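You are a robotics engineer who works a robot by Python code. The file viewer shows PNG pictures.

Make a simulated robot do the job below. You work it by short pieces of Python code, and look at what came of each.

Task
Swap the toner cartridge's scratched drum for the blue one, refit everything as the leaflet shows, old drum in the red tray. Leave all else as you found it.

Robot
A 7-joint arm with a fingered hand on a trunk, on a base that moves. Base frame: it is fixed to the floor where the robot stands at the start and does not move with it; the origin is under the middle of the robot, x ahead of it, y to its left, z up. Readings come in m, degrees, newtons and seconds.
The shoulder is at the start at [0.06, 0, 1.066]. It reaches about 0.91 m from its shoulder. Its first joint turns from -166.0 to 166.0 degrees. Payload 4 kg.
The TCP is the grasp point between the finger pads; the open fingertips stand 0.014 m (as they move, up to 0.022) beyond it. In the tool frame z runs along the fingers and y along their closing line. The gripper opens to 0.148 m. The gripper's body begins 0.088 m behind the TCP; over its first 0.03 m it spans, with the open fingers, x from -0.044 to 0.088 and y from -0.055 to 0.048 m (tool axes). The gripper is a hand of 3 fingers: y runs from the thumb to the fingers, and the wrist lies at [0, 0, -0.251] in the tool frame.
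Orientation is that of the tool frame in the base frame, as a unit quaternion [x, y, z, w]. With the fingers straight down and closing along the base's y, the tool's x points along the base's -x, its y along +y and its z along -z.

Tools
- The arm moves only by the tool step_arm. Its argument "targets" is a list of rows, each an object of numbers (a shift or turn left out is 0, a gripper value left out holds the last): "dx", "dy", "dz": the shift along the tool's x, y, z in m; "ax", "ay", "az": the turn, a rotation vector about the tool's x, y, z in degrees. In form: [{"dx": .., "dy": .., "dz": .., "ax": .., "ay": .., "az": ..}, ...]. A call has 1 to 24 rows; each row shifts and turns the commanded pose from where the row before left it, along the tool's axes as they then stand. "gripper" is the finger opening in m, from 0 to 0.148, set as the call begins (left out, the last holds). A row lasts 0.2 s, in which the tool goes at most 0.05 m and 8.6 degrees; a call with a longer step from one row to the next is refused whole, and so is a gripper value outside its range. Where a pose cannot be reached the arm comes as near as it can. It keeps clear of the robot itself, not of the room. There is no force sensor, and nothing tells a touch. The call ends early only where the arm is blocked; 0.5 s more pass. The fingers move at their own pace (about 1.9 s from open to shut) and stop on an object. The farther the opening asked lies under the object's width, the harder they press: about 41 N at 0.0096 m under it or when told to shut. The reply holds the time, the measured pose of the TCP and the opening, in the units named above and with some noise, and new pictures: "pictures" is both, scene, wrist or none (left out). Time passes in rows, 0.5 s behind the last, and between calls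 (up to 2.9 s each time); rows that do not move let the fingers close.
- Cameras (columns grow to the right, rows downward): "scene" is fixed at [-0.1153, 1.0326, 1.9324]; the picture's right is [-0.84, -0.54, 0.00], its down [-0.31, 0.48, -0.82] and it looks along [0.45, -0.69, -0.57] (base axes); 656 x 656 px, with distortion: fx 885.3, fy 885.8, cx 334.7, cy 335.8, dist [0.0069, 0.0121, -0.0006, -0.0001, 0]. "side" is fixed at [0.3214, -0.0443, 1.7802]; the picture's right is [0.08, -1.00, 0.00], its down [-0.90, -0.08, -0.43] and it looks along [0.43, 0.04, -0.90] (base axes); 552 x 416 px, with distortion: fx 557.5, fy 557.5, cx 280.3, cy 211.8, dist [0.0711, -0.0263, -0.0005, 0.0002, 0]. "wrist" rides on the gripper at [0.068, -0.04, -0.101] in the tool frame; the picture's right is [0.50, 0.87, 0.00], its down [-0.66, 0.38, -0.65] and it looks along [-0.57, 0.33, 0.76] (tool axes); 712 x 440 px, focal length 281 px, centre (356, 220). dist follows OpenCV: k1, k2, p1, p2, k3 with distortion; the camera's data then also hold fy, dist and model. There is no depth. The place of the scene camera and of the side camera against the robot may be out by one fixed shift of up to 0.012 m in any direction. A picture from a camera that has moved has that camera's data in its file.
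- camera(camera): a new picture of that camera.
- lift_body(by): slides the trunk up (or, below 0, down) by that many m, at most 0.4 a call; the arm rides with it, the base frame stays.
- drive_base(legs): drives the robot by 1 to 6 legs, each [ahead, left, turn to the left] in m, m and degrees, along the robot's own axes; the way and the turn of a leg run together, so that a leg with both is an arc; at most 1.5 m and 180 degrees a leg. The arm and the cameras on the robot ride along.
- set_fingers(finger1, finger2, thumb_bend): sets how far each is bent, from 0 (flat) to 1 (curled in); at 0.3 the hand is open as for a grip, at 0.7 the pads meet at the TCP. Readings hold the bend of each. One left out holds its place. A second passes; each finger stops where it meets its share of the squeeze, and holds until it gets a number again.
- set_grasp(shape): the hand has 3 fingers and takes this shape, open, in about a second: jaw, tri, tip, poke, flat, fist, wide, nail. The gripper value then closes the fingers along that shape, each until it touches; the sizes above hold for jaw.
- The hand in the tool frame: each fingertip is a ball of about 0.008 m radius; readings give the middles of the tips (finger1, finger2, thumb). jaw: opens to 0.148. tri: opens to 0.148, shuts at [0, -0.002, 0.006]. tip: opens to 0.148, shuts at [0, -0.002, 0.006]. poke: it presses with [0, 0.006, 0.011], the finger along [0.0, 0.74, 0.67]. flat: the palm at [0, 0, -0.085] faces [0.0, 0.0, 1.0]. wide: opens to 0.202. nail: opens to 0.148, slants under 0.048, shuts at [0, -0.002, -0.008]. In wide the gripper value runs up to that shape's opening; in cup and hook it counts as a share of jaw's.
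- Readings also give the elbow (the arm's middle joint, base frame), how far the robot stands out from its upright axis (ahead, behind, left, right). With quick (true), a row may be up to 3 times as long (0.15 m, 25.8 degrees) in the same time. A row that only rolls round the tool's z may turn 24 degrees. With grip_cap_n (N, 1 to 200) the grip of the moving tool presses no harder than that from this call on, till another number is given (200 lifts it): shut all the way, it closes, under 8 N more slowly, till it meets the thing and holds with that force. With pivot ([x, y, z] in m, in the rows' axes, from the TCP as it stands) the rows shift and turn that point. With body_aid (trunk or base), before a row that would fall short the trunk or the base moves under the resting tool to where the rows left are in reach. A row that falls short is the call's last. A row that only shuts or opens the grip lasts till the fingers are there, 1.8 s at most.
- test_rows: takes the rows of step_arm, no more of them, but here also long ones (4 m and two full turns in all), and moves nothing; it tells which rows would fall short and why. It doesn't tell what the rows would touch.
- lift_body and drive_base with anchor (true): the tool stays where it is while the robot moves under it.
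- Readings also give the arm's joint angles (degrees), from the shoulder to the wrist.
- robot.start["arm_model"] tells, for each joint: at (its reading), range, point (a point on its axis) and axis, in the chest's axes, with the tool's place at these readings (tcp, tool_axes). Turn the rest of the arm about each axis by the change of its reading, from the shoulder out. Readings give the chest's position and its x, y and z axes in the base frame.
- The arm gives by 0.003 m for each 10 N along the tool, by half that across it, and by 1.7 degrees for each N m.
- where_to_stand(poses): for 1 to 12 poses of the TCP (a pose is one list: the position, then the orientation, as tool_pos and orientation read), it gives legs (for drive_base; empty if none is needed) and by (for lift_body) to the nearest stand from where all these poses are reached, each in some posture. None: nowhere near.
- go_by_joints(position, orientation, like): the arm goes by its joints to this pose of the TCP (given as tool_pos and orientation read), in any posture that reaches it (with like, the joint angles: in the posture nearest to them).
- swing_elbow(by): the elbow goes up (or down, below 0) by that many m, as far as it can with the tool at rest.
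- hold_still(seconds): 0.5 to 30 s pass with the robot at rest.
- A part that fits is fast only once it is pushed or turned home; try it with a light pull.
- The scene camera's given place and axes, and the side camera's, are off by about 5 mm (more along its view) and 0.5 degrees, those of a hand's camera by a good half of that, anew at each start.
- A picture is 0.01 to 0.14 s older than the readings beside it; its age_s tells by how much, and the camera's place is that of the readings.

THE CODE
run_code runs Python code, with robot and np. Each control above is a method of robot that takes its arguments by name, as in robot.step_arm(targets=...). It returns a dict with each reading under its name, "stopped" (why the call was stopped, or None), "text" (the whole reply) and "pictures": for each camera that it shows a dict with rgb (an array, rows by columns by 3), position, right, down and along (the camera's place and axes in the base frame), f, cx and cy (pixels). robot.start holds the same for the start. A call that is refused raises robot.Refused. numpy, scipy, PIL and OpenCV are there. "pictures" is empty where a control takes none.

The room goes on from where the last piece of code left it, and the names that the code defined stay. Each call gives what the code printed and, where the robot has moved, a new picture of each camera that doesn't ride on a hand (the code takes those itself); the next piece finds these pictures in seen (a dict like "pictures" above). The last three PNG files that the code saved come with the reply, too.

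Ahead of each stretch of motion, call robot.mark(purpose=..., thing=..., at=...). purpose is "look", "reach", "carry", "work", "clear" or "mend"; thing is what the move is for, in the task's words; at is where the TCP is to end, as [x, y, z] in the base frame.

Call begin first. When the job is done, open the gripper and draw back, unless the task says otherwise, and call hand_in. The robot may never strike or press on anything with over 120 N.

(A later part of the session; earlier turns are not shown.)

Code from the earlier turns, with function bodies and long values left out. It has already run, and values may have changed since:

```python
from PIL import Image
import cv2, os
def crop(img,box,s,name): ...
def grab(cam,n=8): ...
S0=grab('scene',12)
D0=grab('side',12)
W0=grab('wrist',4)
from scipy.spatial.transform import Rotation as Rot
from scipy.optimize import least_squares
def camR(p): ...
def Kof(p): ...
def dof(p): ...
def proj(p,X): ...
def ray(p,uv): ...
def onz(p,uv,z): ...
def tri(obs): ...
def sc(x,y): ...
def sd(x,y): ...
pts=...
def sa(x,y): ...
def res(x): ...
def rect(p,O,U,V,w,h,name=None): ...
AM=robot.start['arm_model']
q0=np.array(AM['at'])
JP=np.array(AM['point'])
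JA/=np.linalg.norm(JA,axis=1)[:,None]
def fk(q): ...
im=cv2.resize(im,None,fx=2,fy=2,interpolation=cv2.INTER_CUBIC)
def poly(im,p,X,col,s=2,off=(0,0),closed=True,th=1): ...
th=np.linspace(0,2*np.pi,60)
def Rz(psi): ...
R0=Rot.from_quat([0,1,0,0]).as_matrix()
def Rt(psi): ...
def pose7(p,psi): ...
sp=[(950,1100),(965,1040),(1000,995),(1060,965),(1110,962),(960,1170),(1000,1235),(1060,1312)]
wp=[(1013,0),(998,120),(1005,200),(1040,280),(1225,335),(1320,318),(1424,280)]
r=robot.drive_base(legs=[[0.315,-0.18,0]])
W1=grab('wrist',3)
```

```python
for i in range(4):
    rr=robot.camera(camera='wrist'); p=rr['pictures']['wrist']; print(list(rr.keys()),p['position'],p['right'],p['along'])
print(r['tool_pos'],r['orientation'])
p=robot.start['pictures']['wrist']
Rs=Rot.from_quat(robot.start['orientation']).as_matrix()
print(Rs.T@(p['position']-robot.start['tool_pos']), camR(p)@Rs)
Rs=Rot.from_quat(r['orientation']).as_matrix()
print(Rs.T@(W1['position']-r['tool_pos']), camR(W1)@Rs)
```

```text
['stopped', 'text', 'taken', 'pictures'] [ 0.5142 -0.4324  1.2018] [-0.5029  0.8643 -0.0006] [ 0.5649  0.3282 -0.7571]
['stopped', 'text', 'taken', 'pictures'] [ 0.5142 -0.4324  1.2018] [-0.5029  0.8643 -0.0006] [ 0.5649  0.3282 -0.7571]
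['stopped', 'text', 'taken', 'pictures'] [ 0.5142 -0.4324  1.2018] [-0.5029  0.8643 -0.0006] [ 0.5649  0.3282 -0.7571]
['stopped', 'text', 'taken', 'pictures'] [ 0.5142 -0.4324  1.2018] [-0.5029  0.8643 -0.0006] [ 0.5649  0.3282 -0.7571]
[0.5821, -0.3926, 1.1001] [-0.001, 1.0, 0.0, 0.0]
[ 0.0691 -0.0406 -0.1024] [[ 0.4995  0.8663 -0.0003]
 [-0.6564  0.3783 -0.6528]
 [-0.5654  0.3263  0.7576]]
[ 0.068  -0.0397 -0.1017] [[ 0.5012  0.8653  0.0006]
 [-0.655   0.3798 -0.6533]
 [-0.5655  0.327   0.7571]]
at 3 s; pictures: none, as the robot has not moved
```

```python
CPOS=np.array([0.0682,-0.0400,-0.1014])
_r=np.array([0.5,np.sqrt(3)/2,0]);_a=np.array([-0.5655,0.3265,0.7574]);_a/=np.linalg.norm(_a)
CROT=np.array([_r,np.cross(_a,_r),_a])
def toolfrom(p):
    R=camR(p).T@CROT
    return p['position']-R@CPOS,R
def psi_of(R,near=0):
    a=np.degrees(np.arctan2(-R[1,0],-R[0,0])); return a+360*np.round((near-a)/360)
def tilt_of(R): return np.degrees(R[:2,2])
class St: pass
st=St(); st.P,st.R=toolfrom(W1); st.psi=psi_of(st.R); st.log=[]; st.g=0.148
print(st.P,st.psi,tilt_of(st.R))
PICS={}
def rows_from(poses,P=None,R=None):
    P=st.P if P is None else P; R=st.R if R is None else R
    rows=[]
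    for p,Rn in poses:
        d=R.T@(p-P); a=np.degrees(Rot.from_matrix(R.T@Rn).as_rotvec())
        rows.append(dict(dx=float(d[0]),dy=float(d[1]),dz=float(d[2]),ax=float(a[0]),ay=float(a[1]),az=float(a[2])))
        P,R=p,Rn
    return rows
def plan(wps,v=0.04,w=8.4,rad=0.03,ease=True):
    """wps: list of (xyz,psi[,speed per row]); corner-rounded path"""
    X=[np.r_[st.P,st.psi]];V=[]
    for a in wps:
        X.append(np.r_[np.array(a[0],float),a[1]]);V.append(a[2] if len(a)>2 else v)
    X=np.array(X);D=[X[0]];VV=[]
    L=[np.linalg.norm((X[i+1]-X[i])[:3]) for i in range(len(X)-1)]
    cur=X[0]
    for i in range(len(X)-1):
        if i<len(X)-2:
            rr=min(rad,0.45*L[i],0.45*L[i+1])
            a=X[i+1]+(X[i]-X[i+1])*(rr/max(L[i],1e-9)); b=X[i+1]+(X[i+2]-X[i+1])*(rr/max(L[i+1],1e-9))
        else: a=b=X[i+1]
        for s in np.linspace(0,1,41)[1:]: D.append(cur+(a-cur)*s);VV.append(V[i])
        if i<len(X)-2:
            for s in np.linspace(0,1,21)[1:]: D.append((1-s)**2*a+2*s*(1-s)*X[i+1]+s*s*b);VV.append(V[i]*(1-s)+V[i+1]*s)
        cur=b
    D=np.array(D);dD=np.diff(D,axis=0)
    c=np.maximum(np.linalg.norm(dD[:,:3],axis=1)/np.array(VV),np.abs(dD[:,3])/w)
    T=np.r_[0,np.cumsum(c+1e-9)];tot=T[-1]
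    if ease and tot>2.5:
        n=int(np.ceil(tot+1.0)); wt=np.ones(n);wt[0]=wt[-1]=0.5
    else:
        n=max(1,int(np.ceil(tot-1e-4)));wt=np.ones(n)
    ts=np.cumsum(wt)/wt.sum()*tot
    return np.array([[np.interp(t,T,D[:,k]) for k in range(4)] for t in ts])
def report(r,tag=''):
    p=robot.camera(camera='wrist')['pictures']['wrist']; P,R=toolfrom(p)
    st.M,st.MR,st.last,st.pic=P,R,r,p
    p['tips']=np.array(r['fingertips']);p['opening']=r['opening'];p['P']=P;p['R']=R
    st.log.append((np.array(r['tool_pos']),np.array(r['orientation']),p['position'],camR(p)))
    print(tag,'t',r['t'],'stop',r['stopped'],'P',P,'psi %.2f'%psi_of(R,st.psi),'tilt',tilt_of(R).round(2),'err mm',((P-st.P)*1000).round(1),'open',r['opening'])
    print('   J',r['joint angles'],'tips',r['fingertips'],'chest z',r['chest position'][2])
    if r['stopped']: print(r['text'])
    return p
def run(path,g=None,cap=None,hold=0,tag=''):
    poses=[(a[:3].copy(),Rt(a[3])) for a in path]; psis=[a[3] for a in path]
    poses+= [poses[-1]]*hold; psis+=[psis[-1]]*hold
    n=len(poses);k=int(np.ceil(n/24));sz=int(np.ceil(n/k))
    for i in range(0,n,sz):
        ch=poses[i:i+sz];kw={}
        if i==0:
            if g is not None: kw['gripper']=float(g);st.g=g
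            if cap is not None: kw['grip_cap_n']=cap
        r=robot.step_arm(targets=rows_from(ch),**kw)
        st.P,st.R=ch[-1];st.psi=psis[i:i+sz][-1]
        if r['stopped']: break
    return report(r,tag+' (%d rows)'%n)
def go(wps,g=None,cap=None,hold=0,tag='',**kw): return run(plan(wps,**kw),g,cap,hold,tag)
def grip(g,cap=None,tag='grip'):
    kw={} if cap is None else {'grip_cap_n':cap}
    r=robot.step_arm(targets=[dict(dx=0.0)],gripper=float(g),**kw);st.g=g
    return report(r,tag)
def wpic(name,n=3,save='a.png',box=(0,0,712,440),s=2):
    q=grab('wrist',n);q.pop('r');q['P'],q['R']=toolfrom(q);q['tips']=np.array(st.last['fingertips']);q['opening']=st.last['opening']
    PICS[name]=q
    if save: crop(q['rgb'],box,s,save)
    return q
W1['P'],W1['R']=toolfrom(W1);W1['tips']=np.array(r['fingertips']);PICS['w1']=W1
W0['P'],W0['R']=toolfrom(W0);W0['tips']=np.array(robot.start['fingertips']);PICS['w0']=W0
robot.mark(purpose="reach",thing="right red nut on the cartridge cover",at=[0.764,-0.074,0.922])
go([((0.72,-0.16,1.04),-70)],g=0.075)
_=wpic('w2')
```

```text
[ 0.5823 -0.3922  1.1004] 0.19264000308271326 [ 0.0348 -0.0176]
 (10 rows) t 5.3 stop None P [ 0.7194 -0.1582  1.0402] psi -70.10 tilt [-0.07 -0.34] err mm [-0.6  1.8  0.2] open 0.0741
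   J [15.9, 0.8, 19.5, 115.9, -0.6, 63.6, -15.8] tips [[0.039, 0.0216, 0.0062], [-0.0387, 0.022, 0.0058], [-0.0007, -0.0453, 0.0062]] chest z 1.0668
at 5 s; pictures: scene, side, a.png
```

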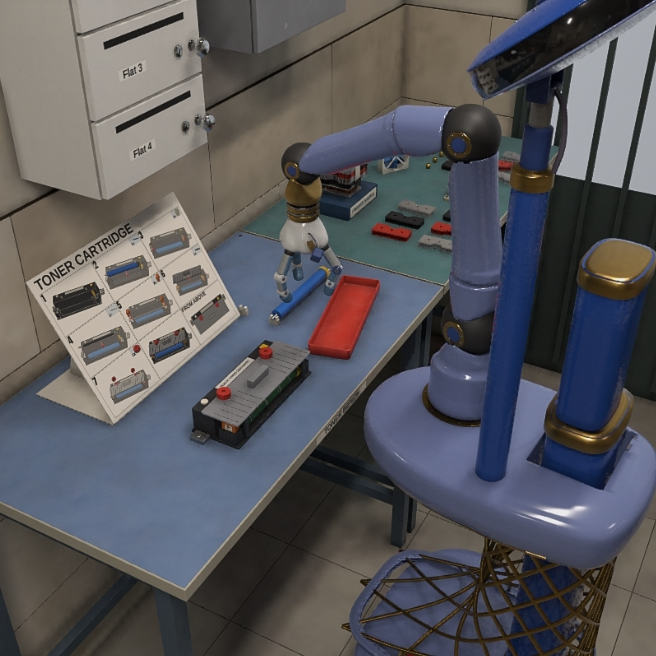

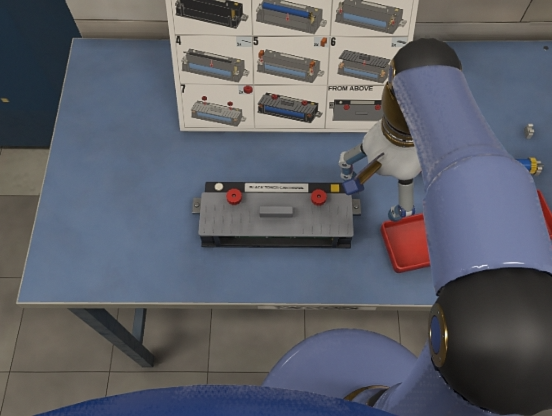

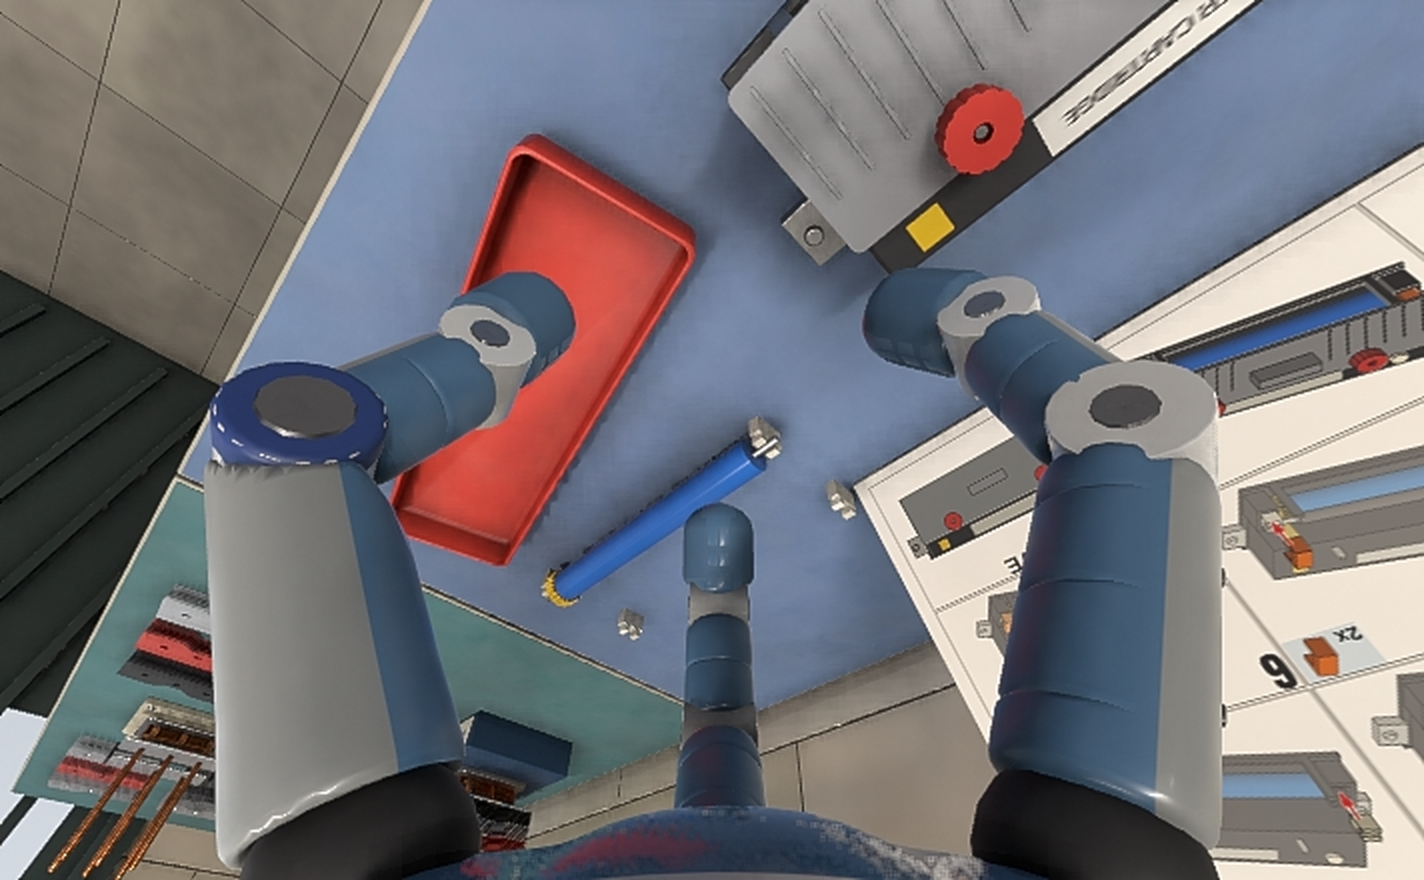

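```python
go([((0.752,-0.098,0.995),-150)],g=0.05)
_=wpic('w3')
```

```text
(11 rows) t 8.0 stop None P [ 0.7527 -0.0974  0.9957] psi -149.86 tilt [-0.14 -0.34] err mm [0.7 0.6 0.7] open 0.0496
   J [3.9, 10.7, 17.9, 112.9, -4.1, 57.2, 76.0] tips [[0.0276, 0.0167, 0.0059], [-0.0279, 0.0152, 0.0062], [-0.0002, -0.0332, 0.0059]] chest z 1.0668
at 8 s; pictures: scene, side, a.png
```

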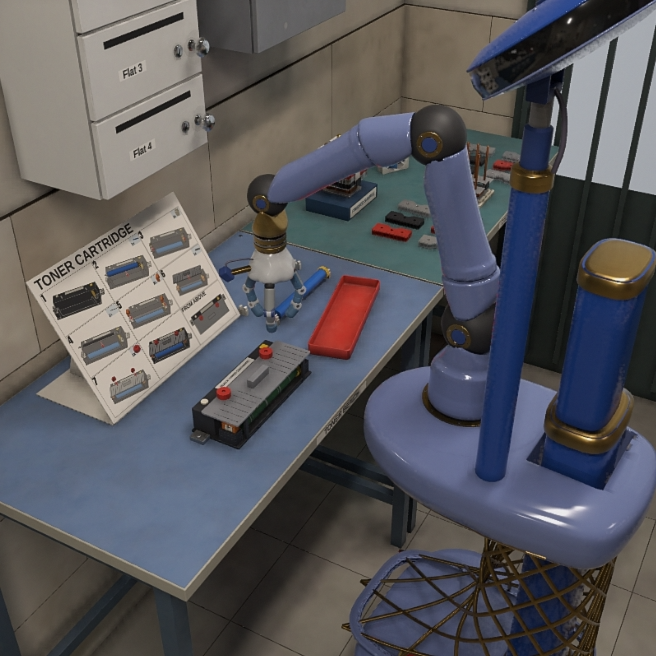

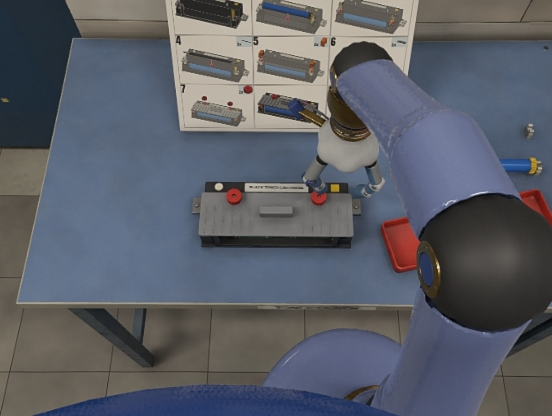

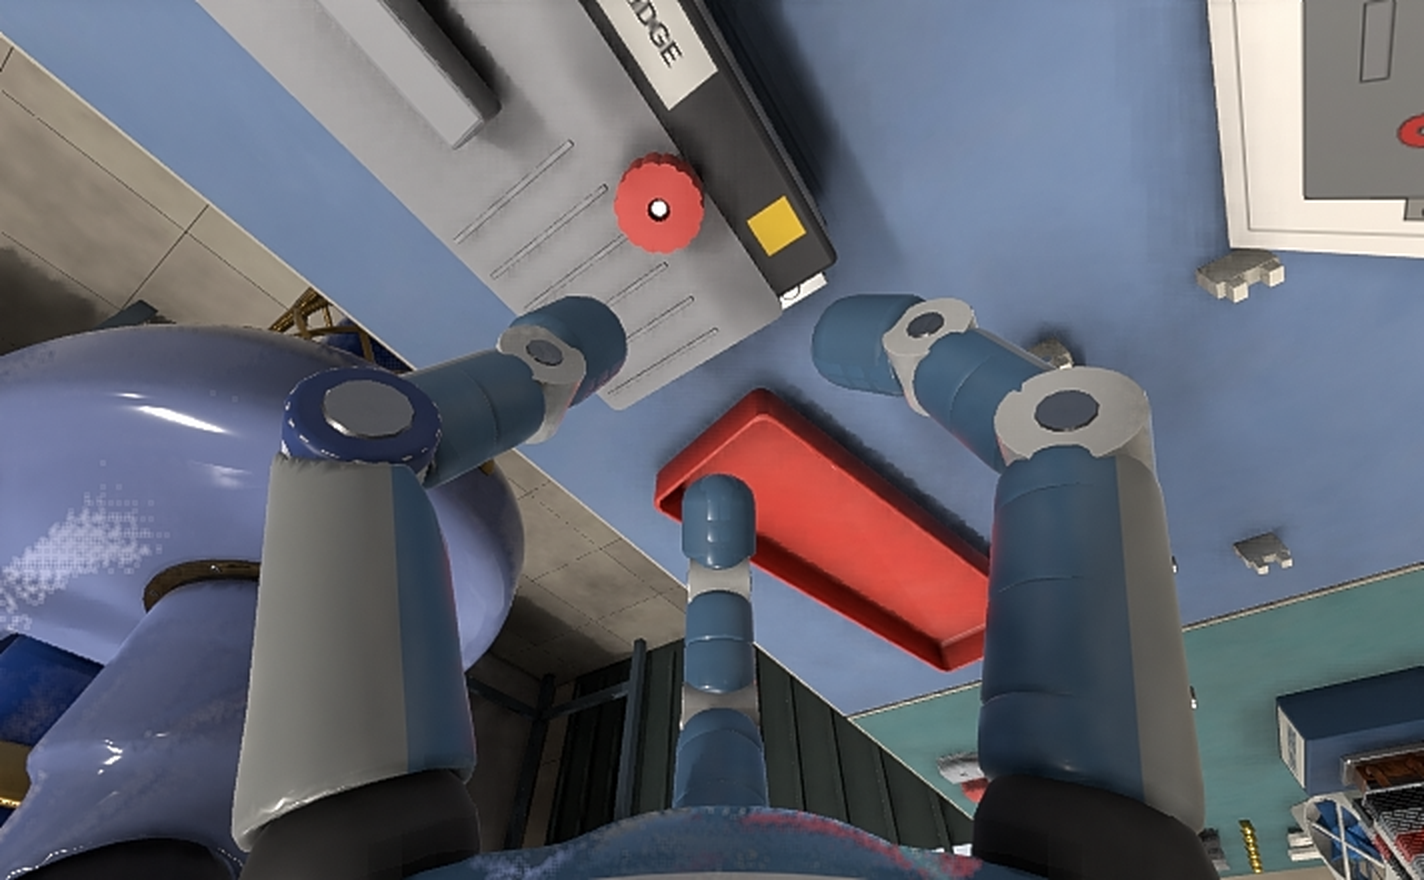

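```python
def h(x,y): return (x/2-.5,y/2-.5)
w1,w2,w3=PICS['w1'],PICS['w2'],PICS['w3']
X,e=tri([(w1,h(957,582)),(w2,h(982,132)),(w3,h(659,209))]);print(X,e)
print(tri([(w1,h(904,573)),(w2,h(930,228)),(w3,h(776,225))]))
go([((X[0],X[1],0.958),-230)])
_=wpic('w4')
```

```text
[ 0.7495 -0.068   0.931 ] [array([-1.3,  0.6]), array([-0.6, -1.3]), array([-2.4, -0.4])]
(array([ 0.7759, -0.0949,  0.9156]), [array([-0.8,  0.7]), array([-0.6, -1.2]), array([-1.3, -0.4])])
 (11 rows) t 10.5 stop None P [ 0.7488 -0.0676  0.9574] psi -229.98 tilt [-0.42 -0.06] err mm [-0.7  0.4 -0.6] open 0.0496
   J [-6.7, 14.5, 11.1, 114.9, -3.5, 51.3, 159.7] tips [[0.0276, 0.0167, 0.0059], [-0.0279, 0.0152, 0.0062], [-0.0002, -0.0332, 0.0059]] chest z 1.0665
at 11 s; pictures: scene, side, a.png
```

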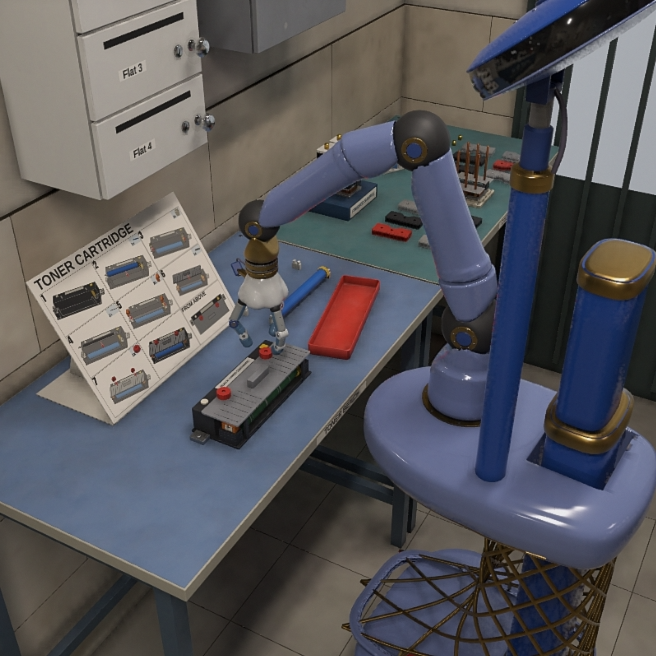

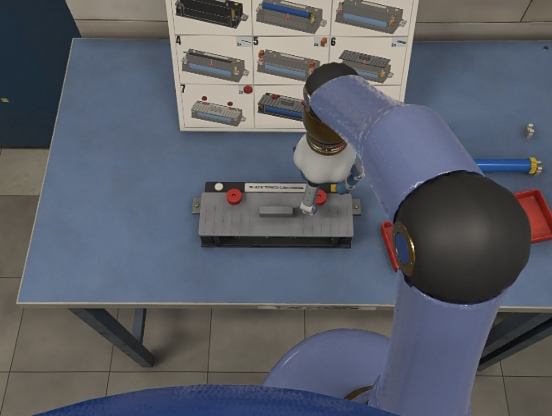

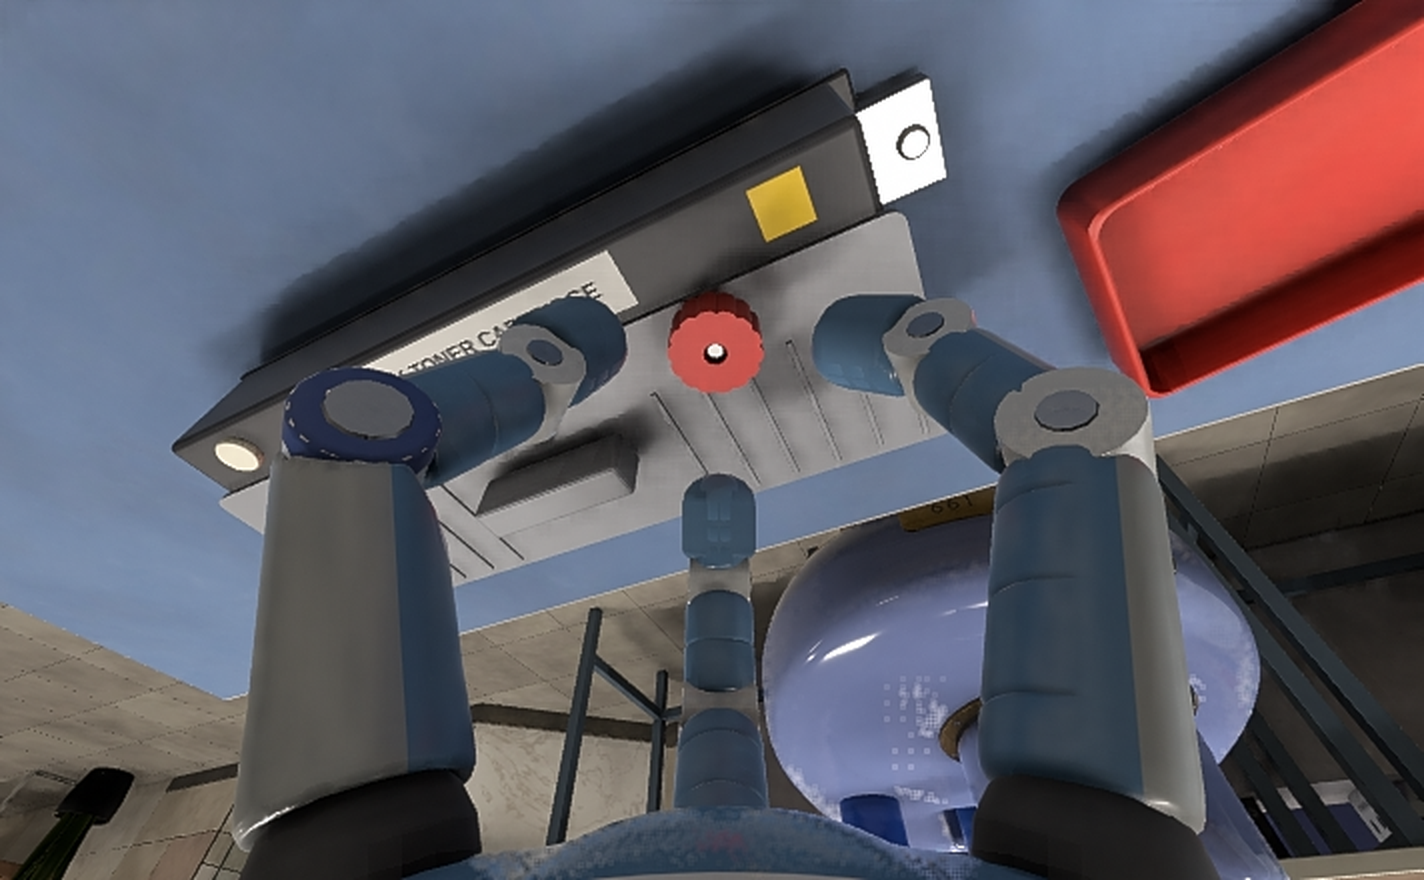

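```python
w4=PICS['w4']
def subpix(p,uv,win=3):
    g=cv2.cvtColor(p['rgb'],cv2.COLOR_RGB2GRAY).astype(np.float32)
    c=cv2.cornerSubPix(g,np.array([[uv]],np.float32),(win,win),(-1,-1),(3,50,0.001)).ravel()
    return tuple(c) if np.linalg.norm(c-uv)<1.3 else uv
def blob(p,uv,fn,r=25):
    x,y=int(uv[0]),int(uv[1]);x0,y0=max(x-r,0),max(y-r,0);a=p['rgb'][y0:y+r,x0:x+r].astype(float)
    m=fn(a);m=np.clip((m-0.5*m.max())/(0.4*m.max())+.5,0,1)
    g=np.mgrid[:m.shape[0],:m.shape[1]];return (x0+(m*g[1]).sum()/m.sum(),y0+(m*g[0]).sum()/m.sum())
yel=lambda a:np.minimum(a[...,0],a[...,1])-a[...,2]
OBS={
'yFR':{'w2':h(905,223),'w3':h(769,255),'w4':h(818,219)},
'yFL':{'w2':h(936,203),'w3':h(747,218),'w4':h(767,242)},
'yBL':{'w2':h(954,231),'w3':h(785,196),'w4':h(746,189)},
'yBR':{'w2':h(923,252),'w3':h(806,231),'w4':h(801,166)},
'labF':{'w2':h(1033,121),'w3':h(670,109),'w4':h(638,303)},
'labB':{'w2':h(1053,156),'w3':h(719,72),'w4':h(606,251)},
'leafRB':{'w2':h(852,484),'w3':h(1228,248)},
}
for k in OBS:
    for c in OBS[k]: 
        n_=subpix(PICS[c],OBS[k][c]);OBS[k][c]=n_
OBS['yc']={c:blob(PICS[c],u,yel) for c,u in dict(w1=h(904,573),w2=h(930,228),w3=h(776,225),w4=h(783,204)).items()}
OBS['yc']['w0']=blob(W0,h(575,678),yel,7)
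OBS['yc']['S']=blob(S0,sc(462,527),yel,7);OBS['yc']['D']=blob(D0,sd(660,311),yel,8)
OBS['studR']={'w2':h(982,132),'w3':h(659,209),'w4':h(715,352)}
OBS['screwR']={'w1':h(866,507),'w2':h(813,236),'w4':h(913,143),'D':sd(745,386)}
OBS['white']={'w4':h(238,455),'S':pts['white'][0],'D':pts['white'][1]}
OBS['rib1']={'w3':h(571,143),'w4':h(653,394)}
OBS['axleL']={'w2':h(779,441),'S':sc(510,377),'D':sd(944,220),'w1':h(730,540)}
OBS['leafRB']['S']=sa(1012,608);OBS['leafRB']['D']=sd(918,92)
for k in ['nutL','screwL','covFL','covFR','covBL','baseFL','trayFL','trayBL','trayBR','rest2L','rest2R']:
    OBS[k]={'S':pts[k][0],'D':pts[k][1]}
PICS['S']=S0;PICS['D']=D0
def adj(p,x):
    q=dict(p);R=camR(p)
    q['position']=p['position']+R.T@x[:3]
    Rn=Rot.from_rotvec(x[3:6]).as_matrix()@R
    q['right'],q['down'],q['along']=Rn;return q
CAL={'w':np.zeros(6),'S':np.zeros(6),'D':np.zeros(6)}
def kind(c): return c[0] if c[0] in 'SD' else 'w'
def C(c,cal=None): 
    if isinstance(c,dict): return adj(c,CAL['w'])
    return adj(PICS[c],(cal or CAL)[kind(c)])
EXTRA=[]
def BA(verbose=True):
    names=list(OBS);X0=np.array([tri([(C(c),u) for c,u in OBS[k].items()])[0] for k in names])
    def f(x):
        cal={'w':x[:6],'S':x[6:12],'D':x[12:18]};X=x[18:].reshape(-1,3);cams={}
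        out=[x[:3]/0.003,x[3:6]/0.005,x[6:9]/0.01,x[9:12]/0.009,x[12:15]/0.01,x[15:18]/0.009]
        for k,Xk in zip(names,X):
            for c,u in OBS[k].items():
                if c not in cams: cams[c]=C(c,cal)
                out.append((proj(cams[c],Xk)[0]-u)/(0.4 if kind(c)=='w' else 0.6))
        p=C('w4',cal);out.append((proj(p,p['P']+p['R']@np.array([-0.0286,0.0165,0.006]))[0][:1]-359.0)/0.6)
        for e in EXTRA: out.append(e(cal,dict(zip(names,X))))
        return np.concatenate(out)
    o=least_squares(f,np.r_[CAL['w'],CAL['S'],CAL['D'],X0.ravel()],loss='soft_l1',x_scale=0.003)
    x=o.x;CAL.update({'w':x[:6],'S':x[6:12],'D':x[12:18]})
    cov=np.linalg.inv(o.jac.T@o.jac);sd_=np.sqrt(np.diag(cov))
    for i,k in enumerate('wSD'): print(k,(CAL[k][:3]*1000).round(2),np.degrees(CAL[k][3:]).round(2),'+-',(sd_[6*i:6*i+3]*1000).round(2),np.degrees(sd_[6*i+3:6*i+6]).round(2))
    X=dict(zip(names,x[18:].reshape(-1,3)))
    if verbose:
        for i,k in enumerate(names): print(k,X[k],(sd_[18+3*i:21+3*i]*1000).round(1),{c:tuple((proj(C(c),X[k])[0]-u).round(1).tolist()) for c,u in OBS[k].items()})
    return X
XP=BA()
```

```text
w [-1.04 -1.18 -4.74] [ 0.01  0.32 -0.05] +- [0.4 2.8 3.2] [0.13 0.11 0.14]
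S [ 4.54  6.55 -6.35] [-0.19 -0.02  0.03] +- [ 7.27  8.95 10.26] [0.27 0.23 0.37]
D [-6.38  8.4   2.73] [0.15 0.01 0.01] +- [6.7  7.11 6.14] [0.41 0.38 0.22]
yFR [ 0.7691 -0.1017  0.9121] [0.3 0.2 4.5] {'w2': (-0.1, 1.5), 'w3': (-0.8, -0.1), 'w4': (-0.1, -0.1)}
yFL [ 0.7679 -0.0876  0.9121] [0.3 0.2 4.6] {'w2': (0.2, 0.0), 'w3': (-0.6, 2.0), 'w4': (-0.2, -0.5)}
yBL [ 0.7826 -0.0865  0.9123] [0.3 0.2 4.5] {'w2': (0.2, -1.1), 'w3': (0.4, 0.1), 'w4': (0.1, -0.0)}
yBR [ 0.7836 -0.1004  0.9133] [0.2 0.2 4.5] {'w2': (-0.0, 0.1), 'w3': (-0.2, 0.3), 'w4': (-0.2, -0.1)}
labF [ 0.7638 -0.0478  0.9131] [0.3 0.3 4.5] {'w2': (0.3, -0.2), 'w3': (0.0, 0.3), 'w4': (0.0, -0.2)}
labB [ 0.7811 -0.0463  0.913 ] [0.2 0.3 4.5] {'w2': (0.2, -0.1), 'w3': (0.0, 0.1), 'w4': (0.1, -0.1)}
leafRB [ 0.9356 -0.2172  0.8635] [1.1 1.  5. ] {'w2': (0.1, 1.6), 'w3': (-0.4, -0.2), 'S': (0.3, -0.1), 'D': (0.6, -0.9)}
yc [ 0.7761 -0.094   0.913 ] [0.2 0.2 4.5] {'w1': (-0.2, -0.5), 'w2': (0.2, 0.7), 'w3': (0.1, 0.5), 'w4': (-0.3, 0.1), 'w0': (0.7, -0.3), 'S': (0.2, 0.3), 'D': (-0.3, 0.2)}
studR [ 0.7492 -0.066   0.9274] [0.3 0.2 4.5] {'w2': (0.3, 0.0), 'w3': (-0.2, 0.1), 'w4': (0.2, -0.2)}
screwR [ 0.7645 -0.1371  0.8693] [0.3 0.3 4.7] {'w1': (-0.7, 1.2), 'w2': (0.1, -0.7), 'w4': (0.1, -0.0), 'D': (0.1, 0.5)}
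white [0.7609 0.1073 0.9166] [0.6 1.5 4.6] {'w4': (-0.0, 0.0), 'S': (0.1, 0.2), 'D': (0.1, -0.1)}
rib1 [ 0.7347 -0.0397  0.9165] [0.5 0.4 4.5] {'w3': (0.1, -0.2), 'w4': (0.2, 0.1)}
axleL [ 0.8525 -0.2234  0.8811] [1.2 0.9 5. ] {'w2': (-0.5, -0.6), 'S': (-0.6, -0.2), 'D': (-0.5, -0.1), 'w1': (-0.4, 1.7)}
nutL [0.7388 0.0773 0.9294] [1.7 1.6 4.9] {'S': (0.2, 0.1), 'D': (-0.0, -0.2)}
screwL [0.743  0.1494 0.8725] [1.9 1.9 5. ] {'S': (-0.2, -0.1), 'D': (0.0, 0.2)}
covFL [0.6671 0.1283 0.9157] [1.8 1.8 4.9] {'S': (-0.1, -0.1), 'D': (0.0, 0.2)}
covFR [ 0.6887 -0.1295  0.9117] [1.7 1.5 5.2] {'S': (0.1, 0.1), 'D': (-0.0, -0.1)}
covBL [0.745  0.1347 0.9183] [1.7 1.8 4.9] {'S': (-0.1, -0.1), 'D': (0.0, 0.1)}
baseFL [0.6656 0.1308 0.8661] [1.8 1.8 5. ] {'S': (0.1, 0.0), 'D': (-0.0, -0.1)}
trayFL [ 0.6428 -0.2043  0.888 ] [1.9 1.8 5.6] {'S': (0.0, 0.0), 'D': (-0.0, -0.0)}
trayBL [ 0.728  -0.1814  0.8858] [1.8 1.6 5.4] {'S': (0.2, 0.1), 'D': (-0.0, -0.2)}
trayBR [ 0.8188 -0.4552  0.8823] [3.2 3.9 6.8] {'S': (0.1, 0.1), 'D': (-0.0, -0.1)}
rest2L [ 0.9311 -0.2252  0.8844] [2.6 2.  5.7] {'S': (-0.1, -0.1), 'D': (0.0, 0.1)}
rest2R [ 0.9506 -0.4544  0.8828] [4.  4.1 6.9] {'S': (-0.3, -0.2), 'D': (0.0, 0.2)}
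at 11 s; pictures: none, as the robot has not moved
```

```python
def ballc(p,Xc,r):
    d=Xc-p['position'];L=np.linalg.norm(d);d=d/L
    a=np.cross(d,[0.3,0.2,1]);a/=np.linalg.norm(a);b=np.cross(d,a)
    t=np.linspace(0,2*np.pi,50);rr=r*np.sqrt(1-(r/L)**2)
    return Xc-d*r*r/L+rr*(np.outer(np.cos(t),a)+np.outer(np.sin(t),b))
def tipsnom(o):
    r=o/2+0.008
    return np.array([[r*.866,r*.5,.006],[-r*.866,r*.5,.006],[0,-r,.006]])
tiles=[]
for nm,o in (('w0',0.1478),('w2',0.0741),('w4',0.0496)):
    p=PICS[nm];row=[]
    for t in tipsnom(o):
        Xc=p['P']+p['R']@t;uv=proj(p,Xc)[0];x0,y0=int(uv[0])-35,int(uv[1])-30
        im=cv2.resize(p['rgb'][y0:y0+66,x0:x0+70],None,fx=6,fy=6,interpolation=cv2.INTER_CUBIC)
        im=np.clip(255*(im/255.)**0.7,0,255).astype(np.uint8)
        poly(im,p,ballc(p,Xc,0.008),(255,255,0),6,(x0,y0));poly(im,C(nm),ballc(C(nm),Xc,0.008),(255,0,255),6,(x0,y0))
        row.append(im);print(nm,x0,y0)
    tiles.append(np.hstack(row))
Image.fromarray(np.vstack(tiles)).save('a.png')
```

```text
w0 509 80
w0 321 267
w0 135 80
w2 414 125
w2 321 231
w2 229 125
w4 387 137
w4 321 216
w4 257 137
at 11 s; pictures: a.png
```

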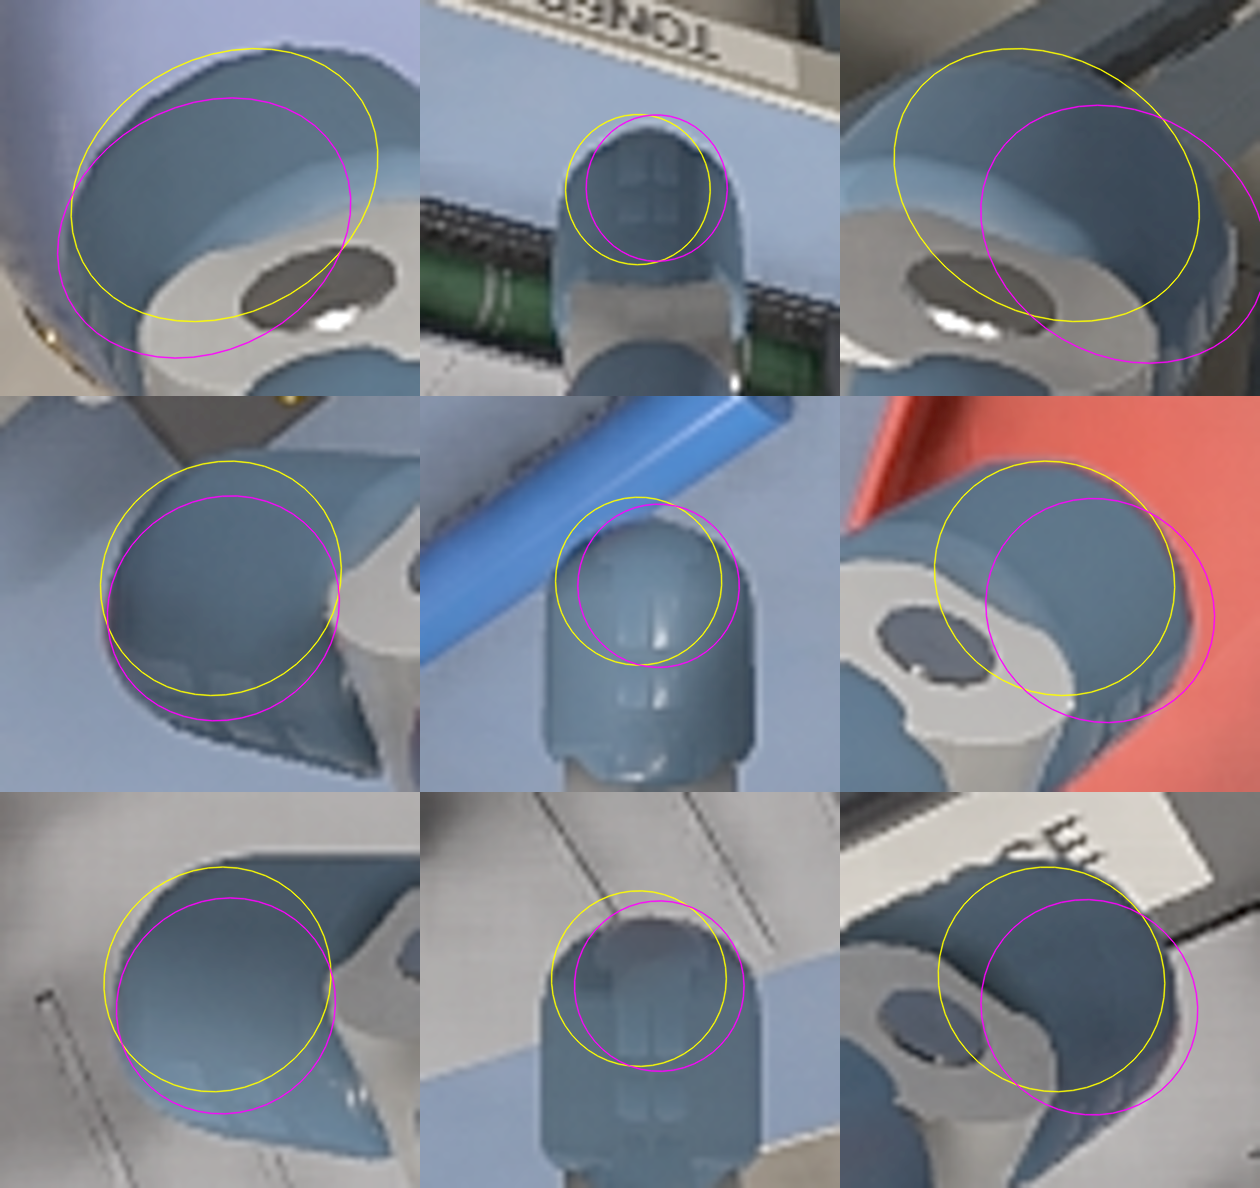

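```python
def zoom(p,box,s,gamma=1.0,grid=10,marks=None,polys=None):
    x0,y0,x1,y1=[int(v) for v in box]
    src=cv2.copyMakeBorder(p['rgb'],200,200,200,200,cv2.BORDER_CONSTANT)
    im=cv2.resize(src[y0+200:y1+200,x0+200:x1+200],None,fx=s,fy=s,interpolation=cv2.INTER_CUBIC)
    if gamma!=1: im=np.clip(255*(im/255.)**gamma,0,255).astype(np.uint8)
    im=np.ascontiguousarray(im)
    if grid:
        for x in range(-(-x0//grid)*grid,x1,grid):
            X=int((x-x0+.5)*s);cv2.line(im,(X,0),(X,6),(255,255,0),1);cv2.putText(im,str(x),(X-12,18),0,0.38,(255,255,0),1,cv2.LINE_AA)
        for y in range(-(-y0//grid)*grid,y1,grid):
            Y=int((y-y0+.5)*s);cv2.line(im,(0,Y),(6,Y),(255,255,0),1);cv2.putText(im,str(y),(8,Y+4),0,0.38,(255,255,0),1,cv2.LINE_AA)
    for m,col in (marks or []):
        c=((np.array(m)+.5-[x0,y0])*s-.5);cv2.drawMarker(im,(int(round(c[0])),int(round(c[1]))),col,cv2.MARKER_CROSS,9,1)
    for X,col in (polys or []): poly(im,p,X,col,s,(x0,y0))
    return im
def save(im,name='a.png'): Image.fromarray(im).save(name)
t=[]
for c in ('w2','w3','w4'):
    u=np.array(OBS['yc'][c])
    mk=[(OBS[k][c],(255,0,0)) for k in OBS if c in OBS[k]]+[(proj(C(c),XP[k])[0],(0,255,0)) for k in OBS if c in OBS[k]]
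    t.append(zoom(PICS[c],(u[0]-25,u[1]-25,int(u[0]-25)+50,int(u[1]-25)+50),10,marks=mk))
save(np.hstack(t))
for a in st.log:
    Rr=Rot.from_quat(a[1]).as_matrix();print(Rr.T@(a[2]-a[0]),np.degrees(Rot.from_matrix(CROT.T@a[3]@Rr).as_rotvec()))
```

```text
[ 0.0682 -0.0397 -0.1015] [ 0.0041  0.1657 -0.0522]
[ 0.0688 -0.0403 -0.1018] [0.0645 0.0137 0.0119]
[ 0.0693 -0.0397 -0.1014] [ 0.005   0.0054 -0.0764]
at 11 s; pictures: a.png
```

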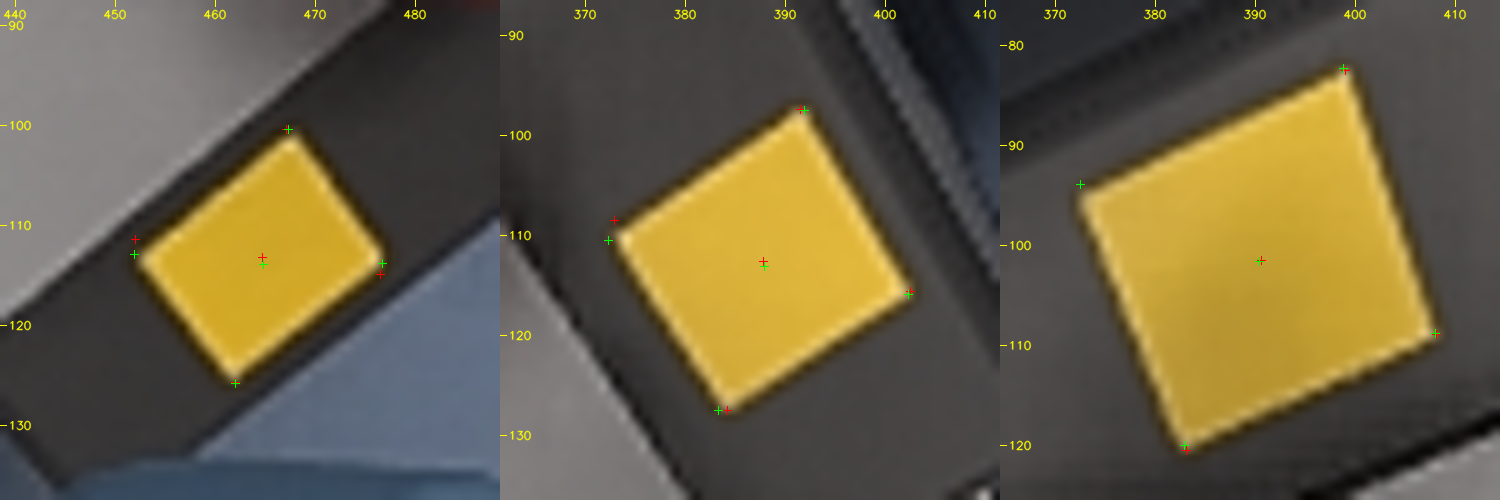

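```python
from scipy.ndimage import map_coordinates, gaussian_filter
def edgeline(p,a,b,hw=2.5,ch=None,sign=0):
    g=p['rgb'].astype(float);g=g.mean(2) if ch is None else ch(g)
    a=np.array(a,float);b=np.array(b,float);L=np.linalg.norm(b-a);t=(b-a)/L;n=np.array([-t[1],t[0]])
    Pn=[]
    for s in np.linspace(2.5,L-2.5,max(5,int(L))):
        o=np.arange(-hw-1,hw+1.01,0.1);X=a+t*s+o[:,None]*n
        v=map_coordinates(g,[X[:,1],X[:,0]],order=3,mode='nearest') if False else cv2.remap(g.astype(np.float32),X[:,0].astype(np.float32)[None],X[:,1].astype(np.float32)[None],cv2.INTER_CUBIC)[0]
        d=np.gradient(gaussian_filter(v,4));d=np.abs(d) if sign==0 else d*sign
        i=10+np.argmax(d[10:-10]);Pn.append(X[i])
    vx,vy,x0,y0=cv2.fitLine(np.array(Pn,np.float32),cv2.DIST_HUBER,0.3,0.01,0.01).ravel()
    return np.array([-vy,vx,vy*x0-vx*y0],float)
def isect(l,m): c=np.cross(l,m);return tuple(c[:2]/c[2])
for c in ('w2','w3','w4'):
    ks=['yFR','yFL','yBL','yBR'];Q=[OBS[k][c] for k in ks]
    for it in range(2):
        Ls=[edgeline(PICS[c],Q[i],Q[(i+1)%4],2,lambda g:g[...,0]) for i in range(4)]
        Q=[isect(Ls[i-1],Ls[i]) for i in range(4)]
    for k,q in zip(ks,Q): OBS[k][c]=q
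    OBS['yc'][c]=isect(np.cross([*Q[0],1],[*Q[2],1]),np.cross([*Q[1],1],[*Q[3],1]))
XP=BA()
t=[]
for c,k in (('w2','leafRB'),('w3','leafRB'),('w1','screwR'),('w2','screwR'),('w4','screwR'),('w2','studR'),('w3','studR'),('w4','studR')):
    u=np.array(OBS[k][c]).astype(int)
    mk=[(OBS[k][c],(255,0,0)),(proj(C(c),XP[k])[0],(0,255,0))]
    t.append(zoom(PICS[c],(u[0]-18,u[1]-18,u[0]+18,u[1]+18),10,marks=mk))
save(np.vstack([np.hstack(t[:4]),np.hstack(t[4:])]))
```

```text
w [-1.11 -1.28 -5.02] [ 0.06  0.31 -0.06] +- [0.39 2.86 3.27] [0.13 0.11 0.13]
S [ 4.28  6.17 -6.5 ] [-0.18 -0.03  0.03] +- [ 7.22  8.81 10.33] [0.27 0.23 0.36]
D [-6.42  8.27  2.66] [0.15 0.   0.  ] +- [6.71 7.08 6.16] [0.41 0.38 0.22]
yFR [ 0.7693 -0.1016  0.9129] [0.2 0.2 4.6] {'w2': (0.0, 0.1), 'w3': (-0.3, 0.1), 'w4': (-0.1, -0.1)}
yFL [ 0.7681 -0.0874  0.9127] [0.2 0.2 4.6] {'w2': (0.0, 0.1), 'w3': (-0.2, 0.1), 'w4': (-0.1, -0.1)}
yBL [ 0.7824 -0.0862  0.9129] [0.2 0.2 4.6] {'w2': (-0.1, 0.1), 'w3': (-0.2, 0.2), 'w4': (-0.2, -0.1)}
yBR [ 0.7836 -0.1005  0.913 ] [0.2 0.2 4.6] {'w2': (0.1, 0.0), 'w3': (-0.2, 0.2), 'w4': (-0.1, -0.2)}
labF [ 0.7638 -0.0477  0.9131] [0.3 0.3 4.6] {'w2': (0.3, -0.3), 'w3': (0.1, 0.2), 'w4': (0.0, -0.2)}
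labB [ 0.7811 -0.0462  0.913 ] [0.2 0.3 4.6] {'w2': (0.2, -0.1), 'w3': (0.1, 0.1), 'w4': (0.1, -0.1)}
leafRB [ 0.9356 -0.2172  0.8638] [1.1 1.  5. ] {'w2': (0.1, 1.5), 'w3': (-0.4, -0.2), 'S': (0.3, -0.1), 'D': (0.6, -0.9)}
yc [ 0.776  -0.0939  0.9135] [0.2 0.2 4.6] {'w1': (-0.1, -0.5), 'w2': (0.4, 0.5), 'w3': (0.0, 0.4), 'w4': (-0.1, 0.0), 'w0': (0.7, -0.4), 'S': (0.3, 0.3), 'D': (-0.3, 0.2)}
studR [ 0.7492 -0.0659  0.9274] [0.3 0.2 4.5] {'w2': (0.2, -0.0), 'w3': (-0.1, 0.1), 'w4': (0.2, -0.2)}
screwR [ 0.7646 -0.1371  0.8695] [0.3 0.3 4.8] {'w1': (-0.8, 1.0), 'w2': (0.1, -0.6), 'w4': (0.1, -0.0), 'D': (0.1, 0.5)}
white [0.7611 0.1073 0.9168] [0.6 1.5 4.6] {'w4': (-0.0, 0.0), 'S': (0.0, 0.2), 'D': (0.1, -0.1)}
rib1 [ 0.7347 -0.0396  0.9165] [0.5 0.4 4.6] {'w3': (0.1, -0.2), 'w4': (0.2, 0.1)}
axleL [ 0.8525 -0.2234  0.8814] [1.2 0.9 5. ] {'w2': (-0.5, -0.6), 'S': (-0.6, -0.2), 'D': (-0.5, -0.1), 'w1': (-0.4, 1.6)}
nutL [0.7389 0.0773 0.9298] [1.7 1.6 4.9] {'S': (0.2, 0.1), 'D': (-0.0, -0.2)}
screwL [0.7431 0.1493 0.8728] [1.9 1.9 5.1] {'S': (-0.2, -0.1), 'D': (0.0, 0.2)}
covFL [0.6672 0.1283 0.916 ] [1.8 1.8 4.9] {'S': (-0.1, -0.1), 'D': (0.0, 0.2)}
covFR [ 0.6888 -0.1295  0.9121] [1.7 1.5 5.3] {'S': (0.1, 0.1), 'D': (-0.0, -0.1)}
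covBL [0.7451 0.1347 0.9186] [1.7 1.8 5. ] {'S': (-0.1, -0.1), 'D': (0.0, 0.1)}
baseFL [0.6657 0.1308 0.8665] [1.9 1.8 5.1] {'S': (0.1, 0.0), 'D': (-0.0, -0.1)}
trayFL [ 0.6428 -0.2042  0.8883] [1.9 1.8 5.6] {'S': (0.0, 0.0), 'D': (-0.0, -0.0)}
trayBL [ 0.728  -0.1813  0.8862] [1.8 1.6 5.4] {'S': (0.2, 0.1), 'D': (-0.0, -0.2)}
trayBR [ 0.8187 -0.4551  0.8827] [3.1 3.9 6.8] {'S': (0.1, 0.1), 'D': (-0.0, -0.1)}
rest2L [ 0.9311 -0.2252  0.8847] [2.6 2.  5.7] {'S': (-0.1, -0.1), 'D': (0.0, 0.1)}
rest2R [ 0.9505 -0.4543  0.8832] [4.  4.1 6.9] {'S': (-0.3, -0.2), 'D': (0.0, 0.2)}
at 11 s; pictures: a.png
```

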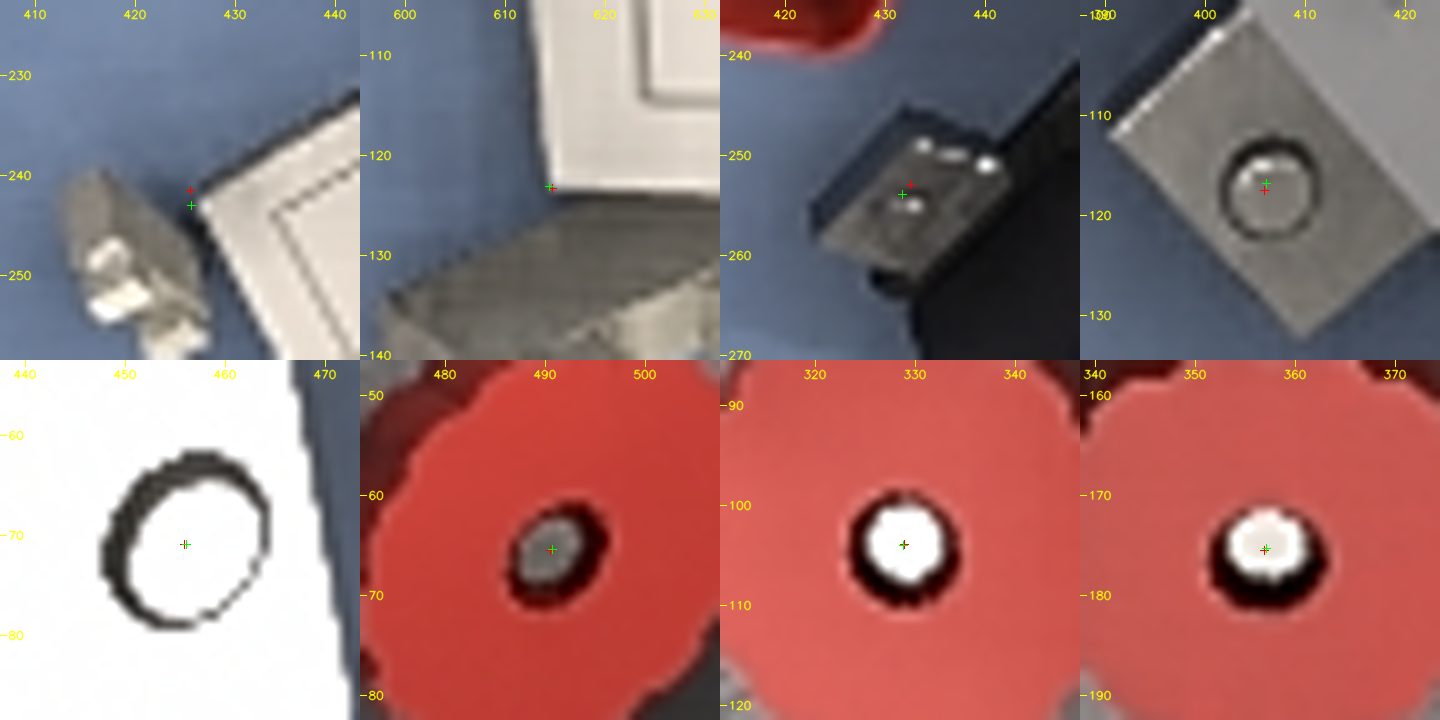

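```python
OBS['leafRB']['w2']=(426.8,243.0);OBS['screwR']['w1']=(432,254.2);OBS['screwR']['w2']=(406.6,117.9);OBS['screwR']['w4']=(457.2,71.6)
OBS['studR']['w4']=(357.1,174.8);OBS['studR']['w2']=(490.4,65.4);OBS['studR']['w3']=(329.1,103.8)
XP=BA(False);print(XP['studR'],XP['yc'])
CPOS=np.array([0.0684,-0.0397,-0.1014])
NR=XP['studR'].copy()
go([((NR[0]+0.0003,NR[1],0.9305),-230)],v=0.012,g=0.042)
_=wpic('w5',box=(206,90,506,330),s=4)
```

```text
w [-1.13 -1.05 -5.17] [ 0.07  0.29 -0.04] +- [0.36 2.8  3.21] [0.11 0.1  0.13]
S [ 5.13  7.89 -4.76] [-0.27  0.01  0.09] +- [7.36 9.58 9.53] [0.29 0.23 0.37]
D [-3.88  7.69  3.8 ] [0.16 0.14 0.11] +- [6.39 7.07 6.05] [0.41 0.36 0.22]
[ 0.7493 -0.066   0.9274] [ 0.776  -0.0939  0.914 ]
 (3 rows) t 11.6 stop None P [ 0.7491 -0.0662  0.9309] psi -229.68 tilt [-0.38  0.01] err mm [-0.5 -0.2  0.4] open 0.0415
   J [-7.5, 17.3, 10.6, 116.4, -4.2, 47.0, 160.4] tips [[0.0251, 0.0137, 0.0057], [-0.0218, 0.0134, 0.0046], [-0.0005, -0.0288, 0.0061]] chest z 1.0665
at 12 s; pictures: scene, side, a.png
```

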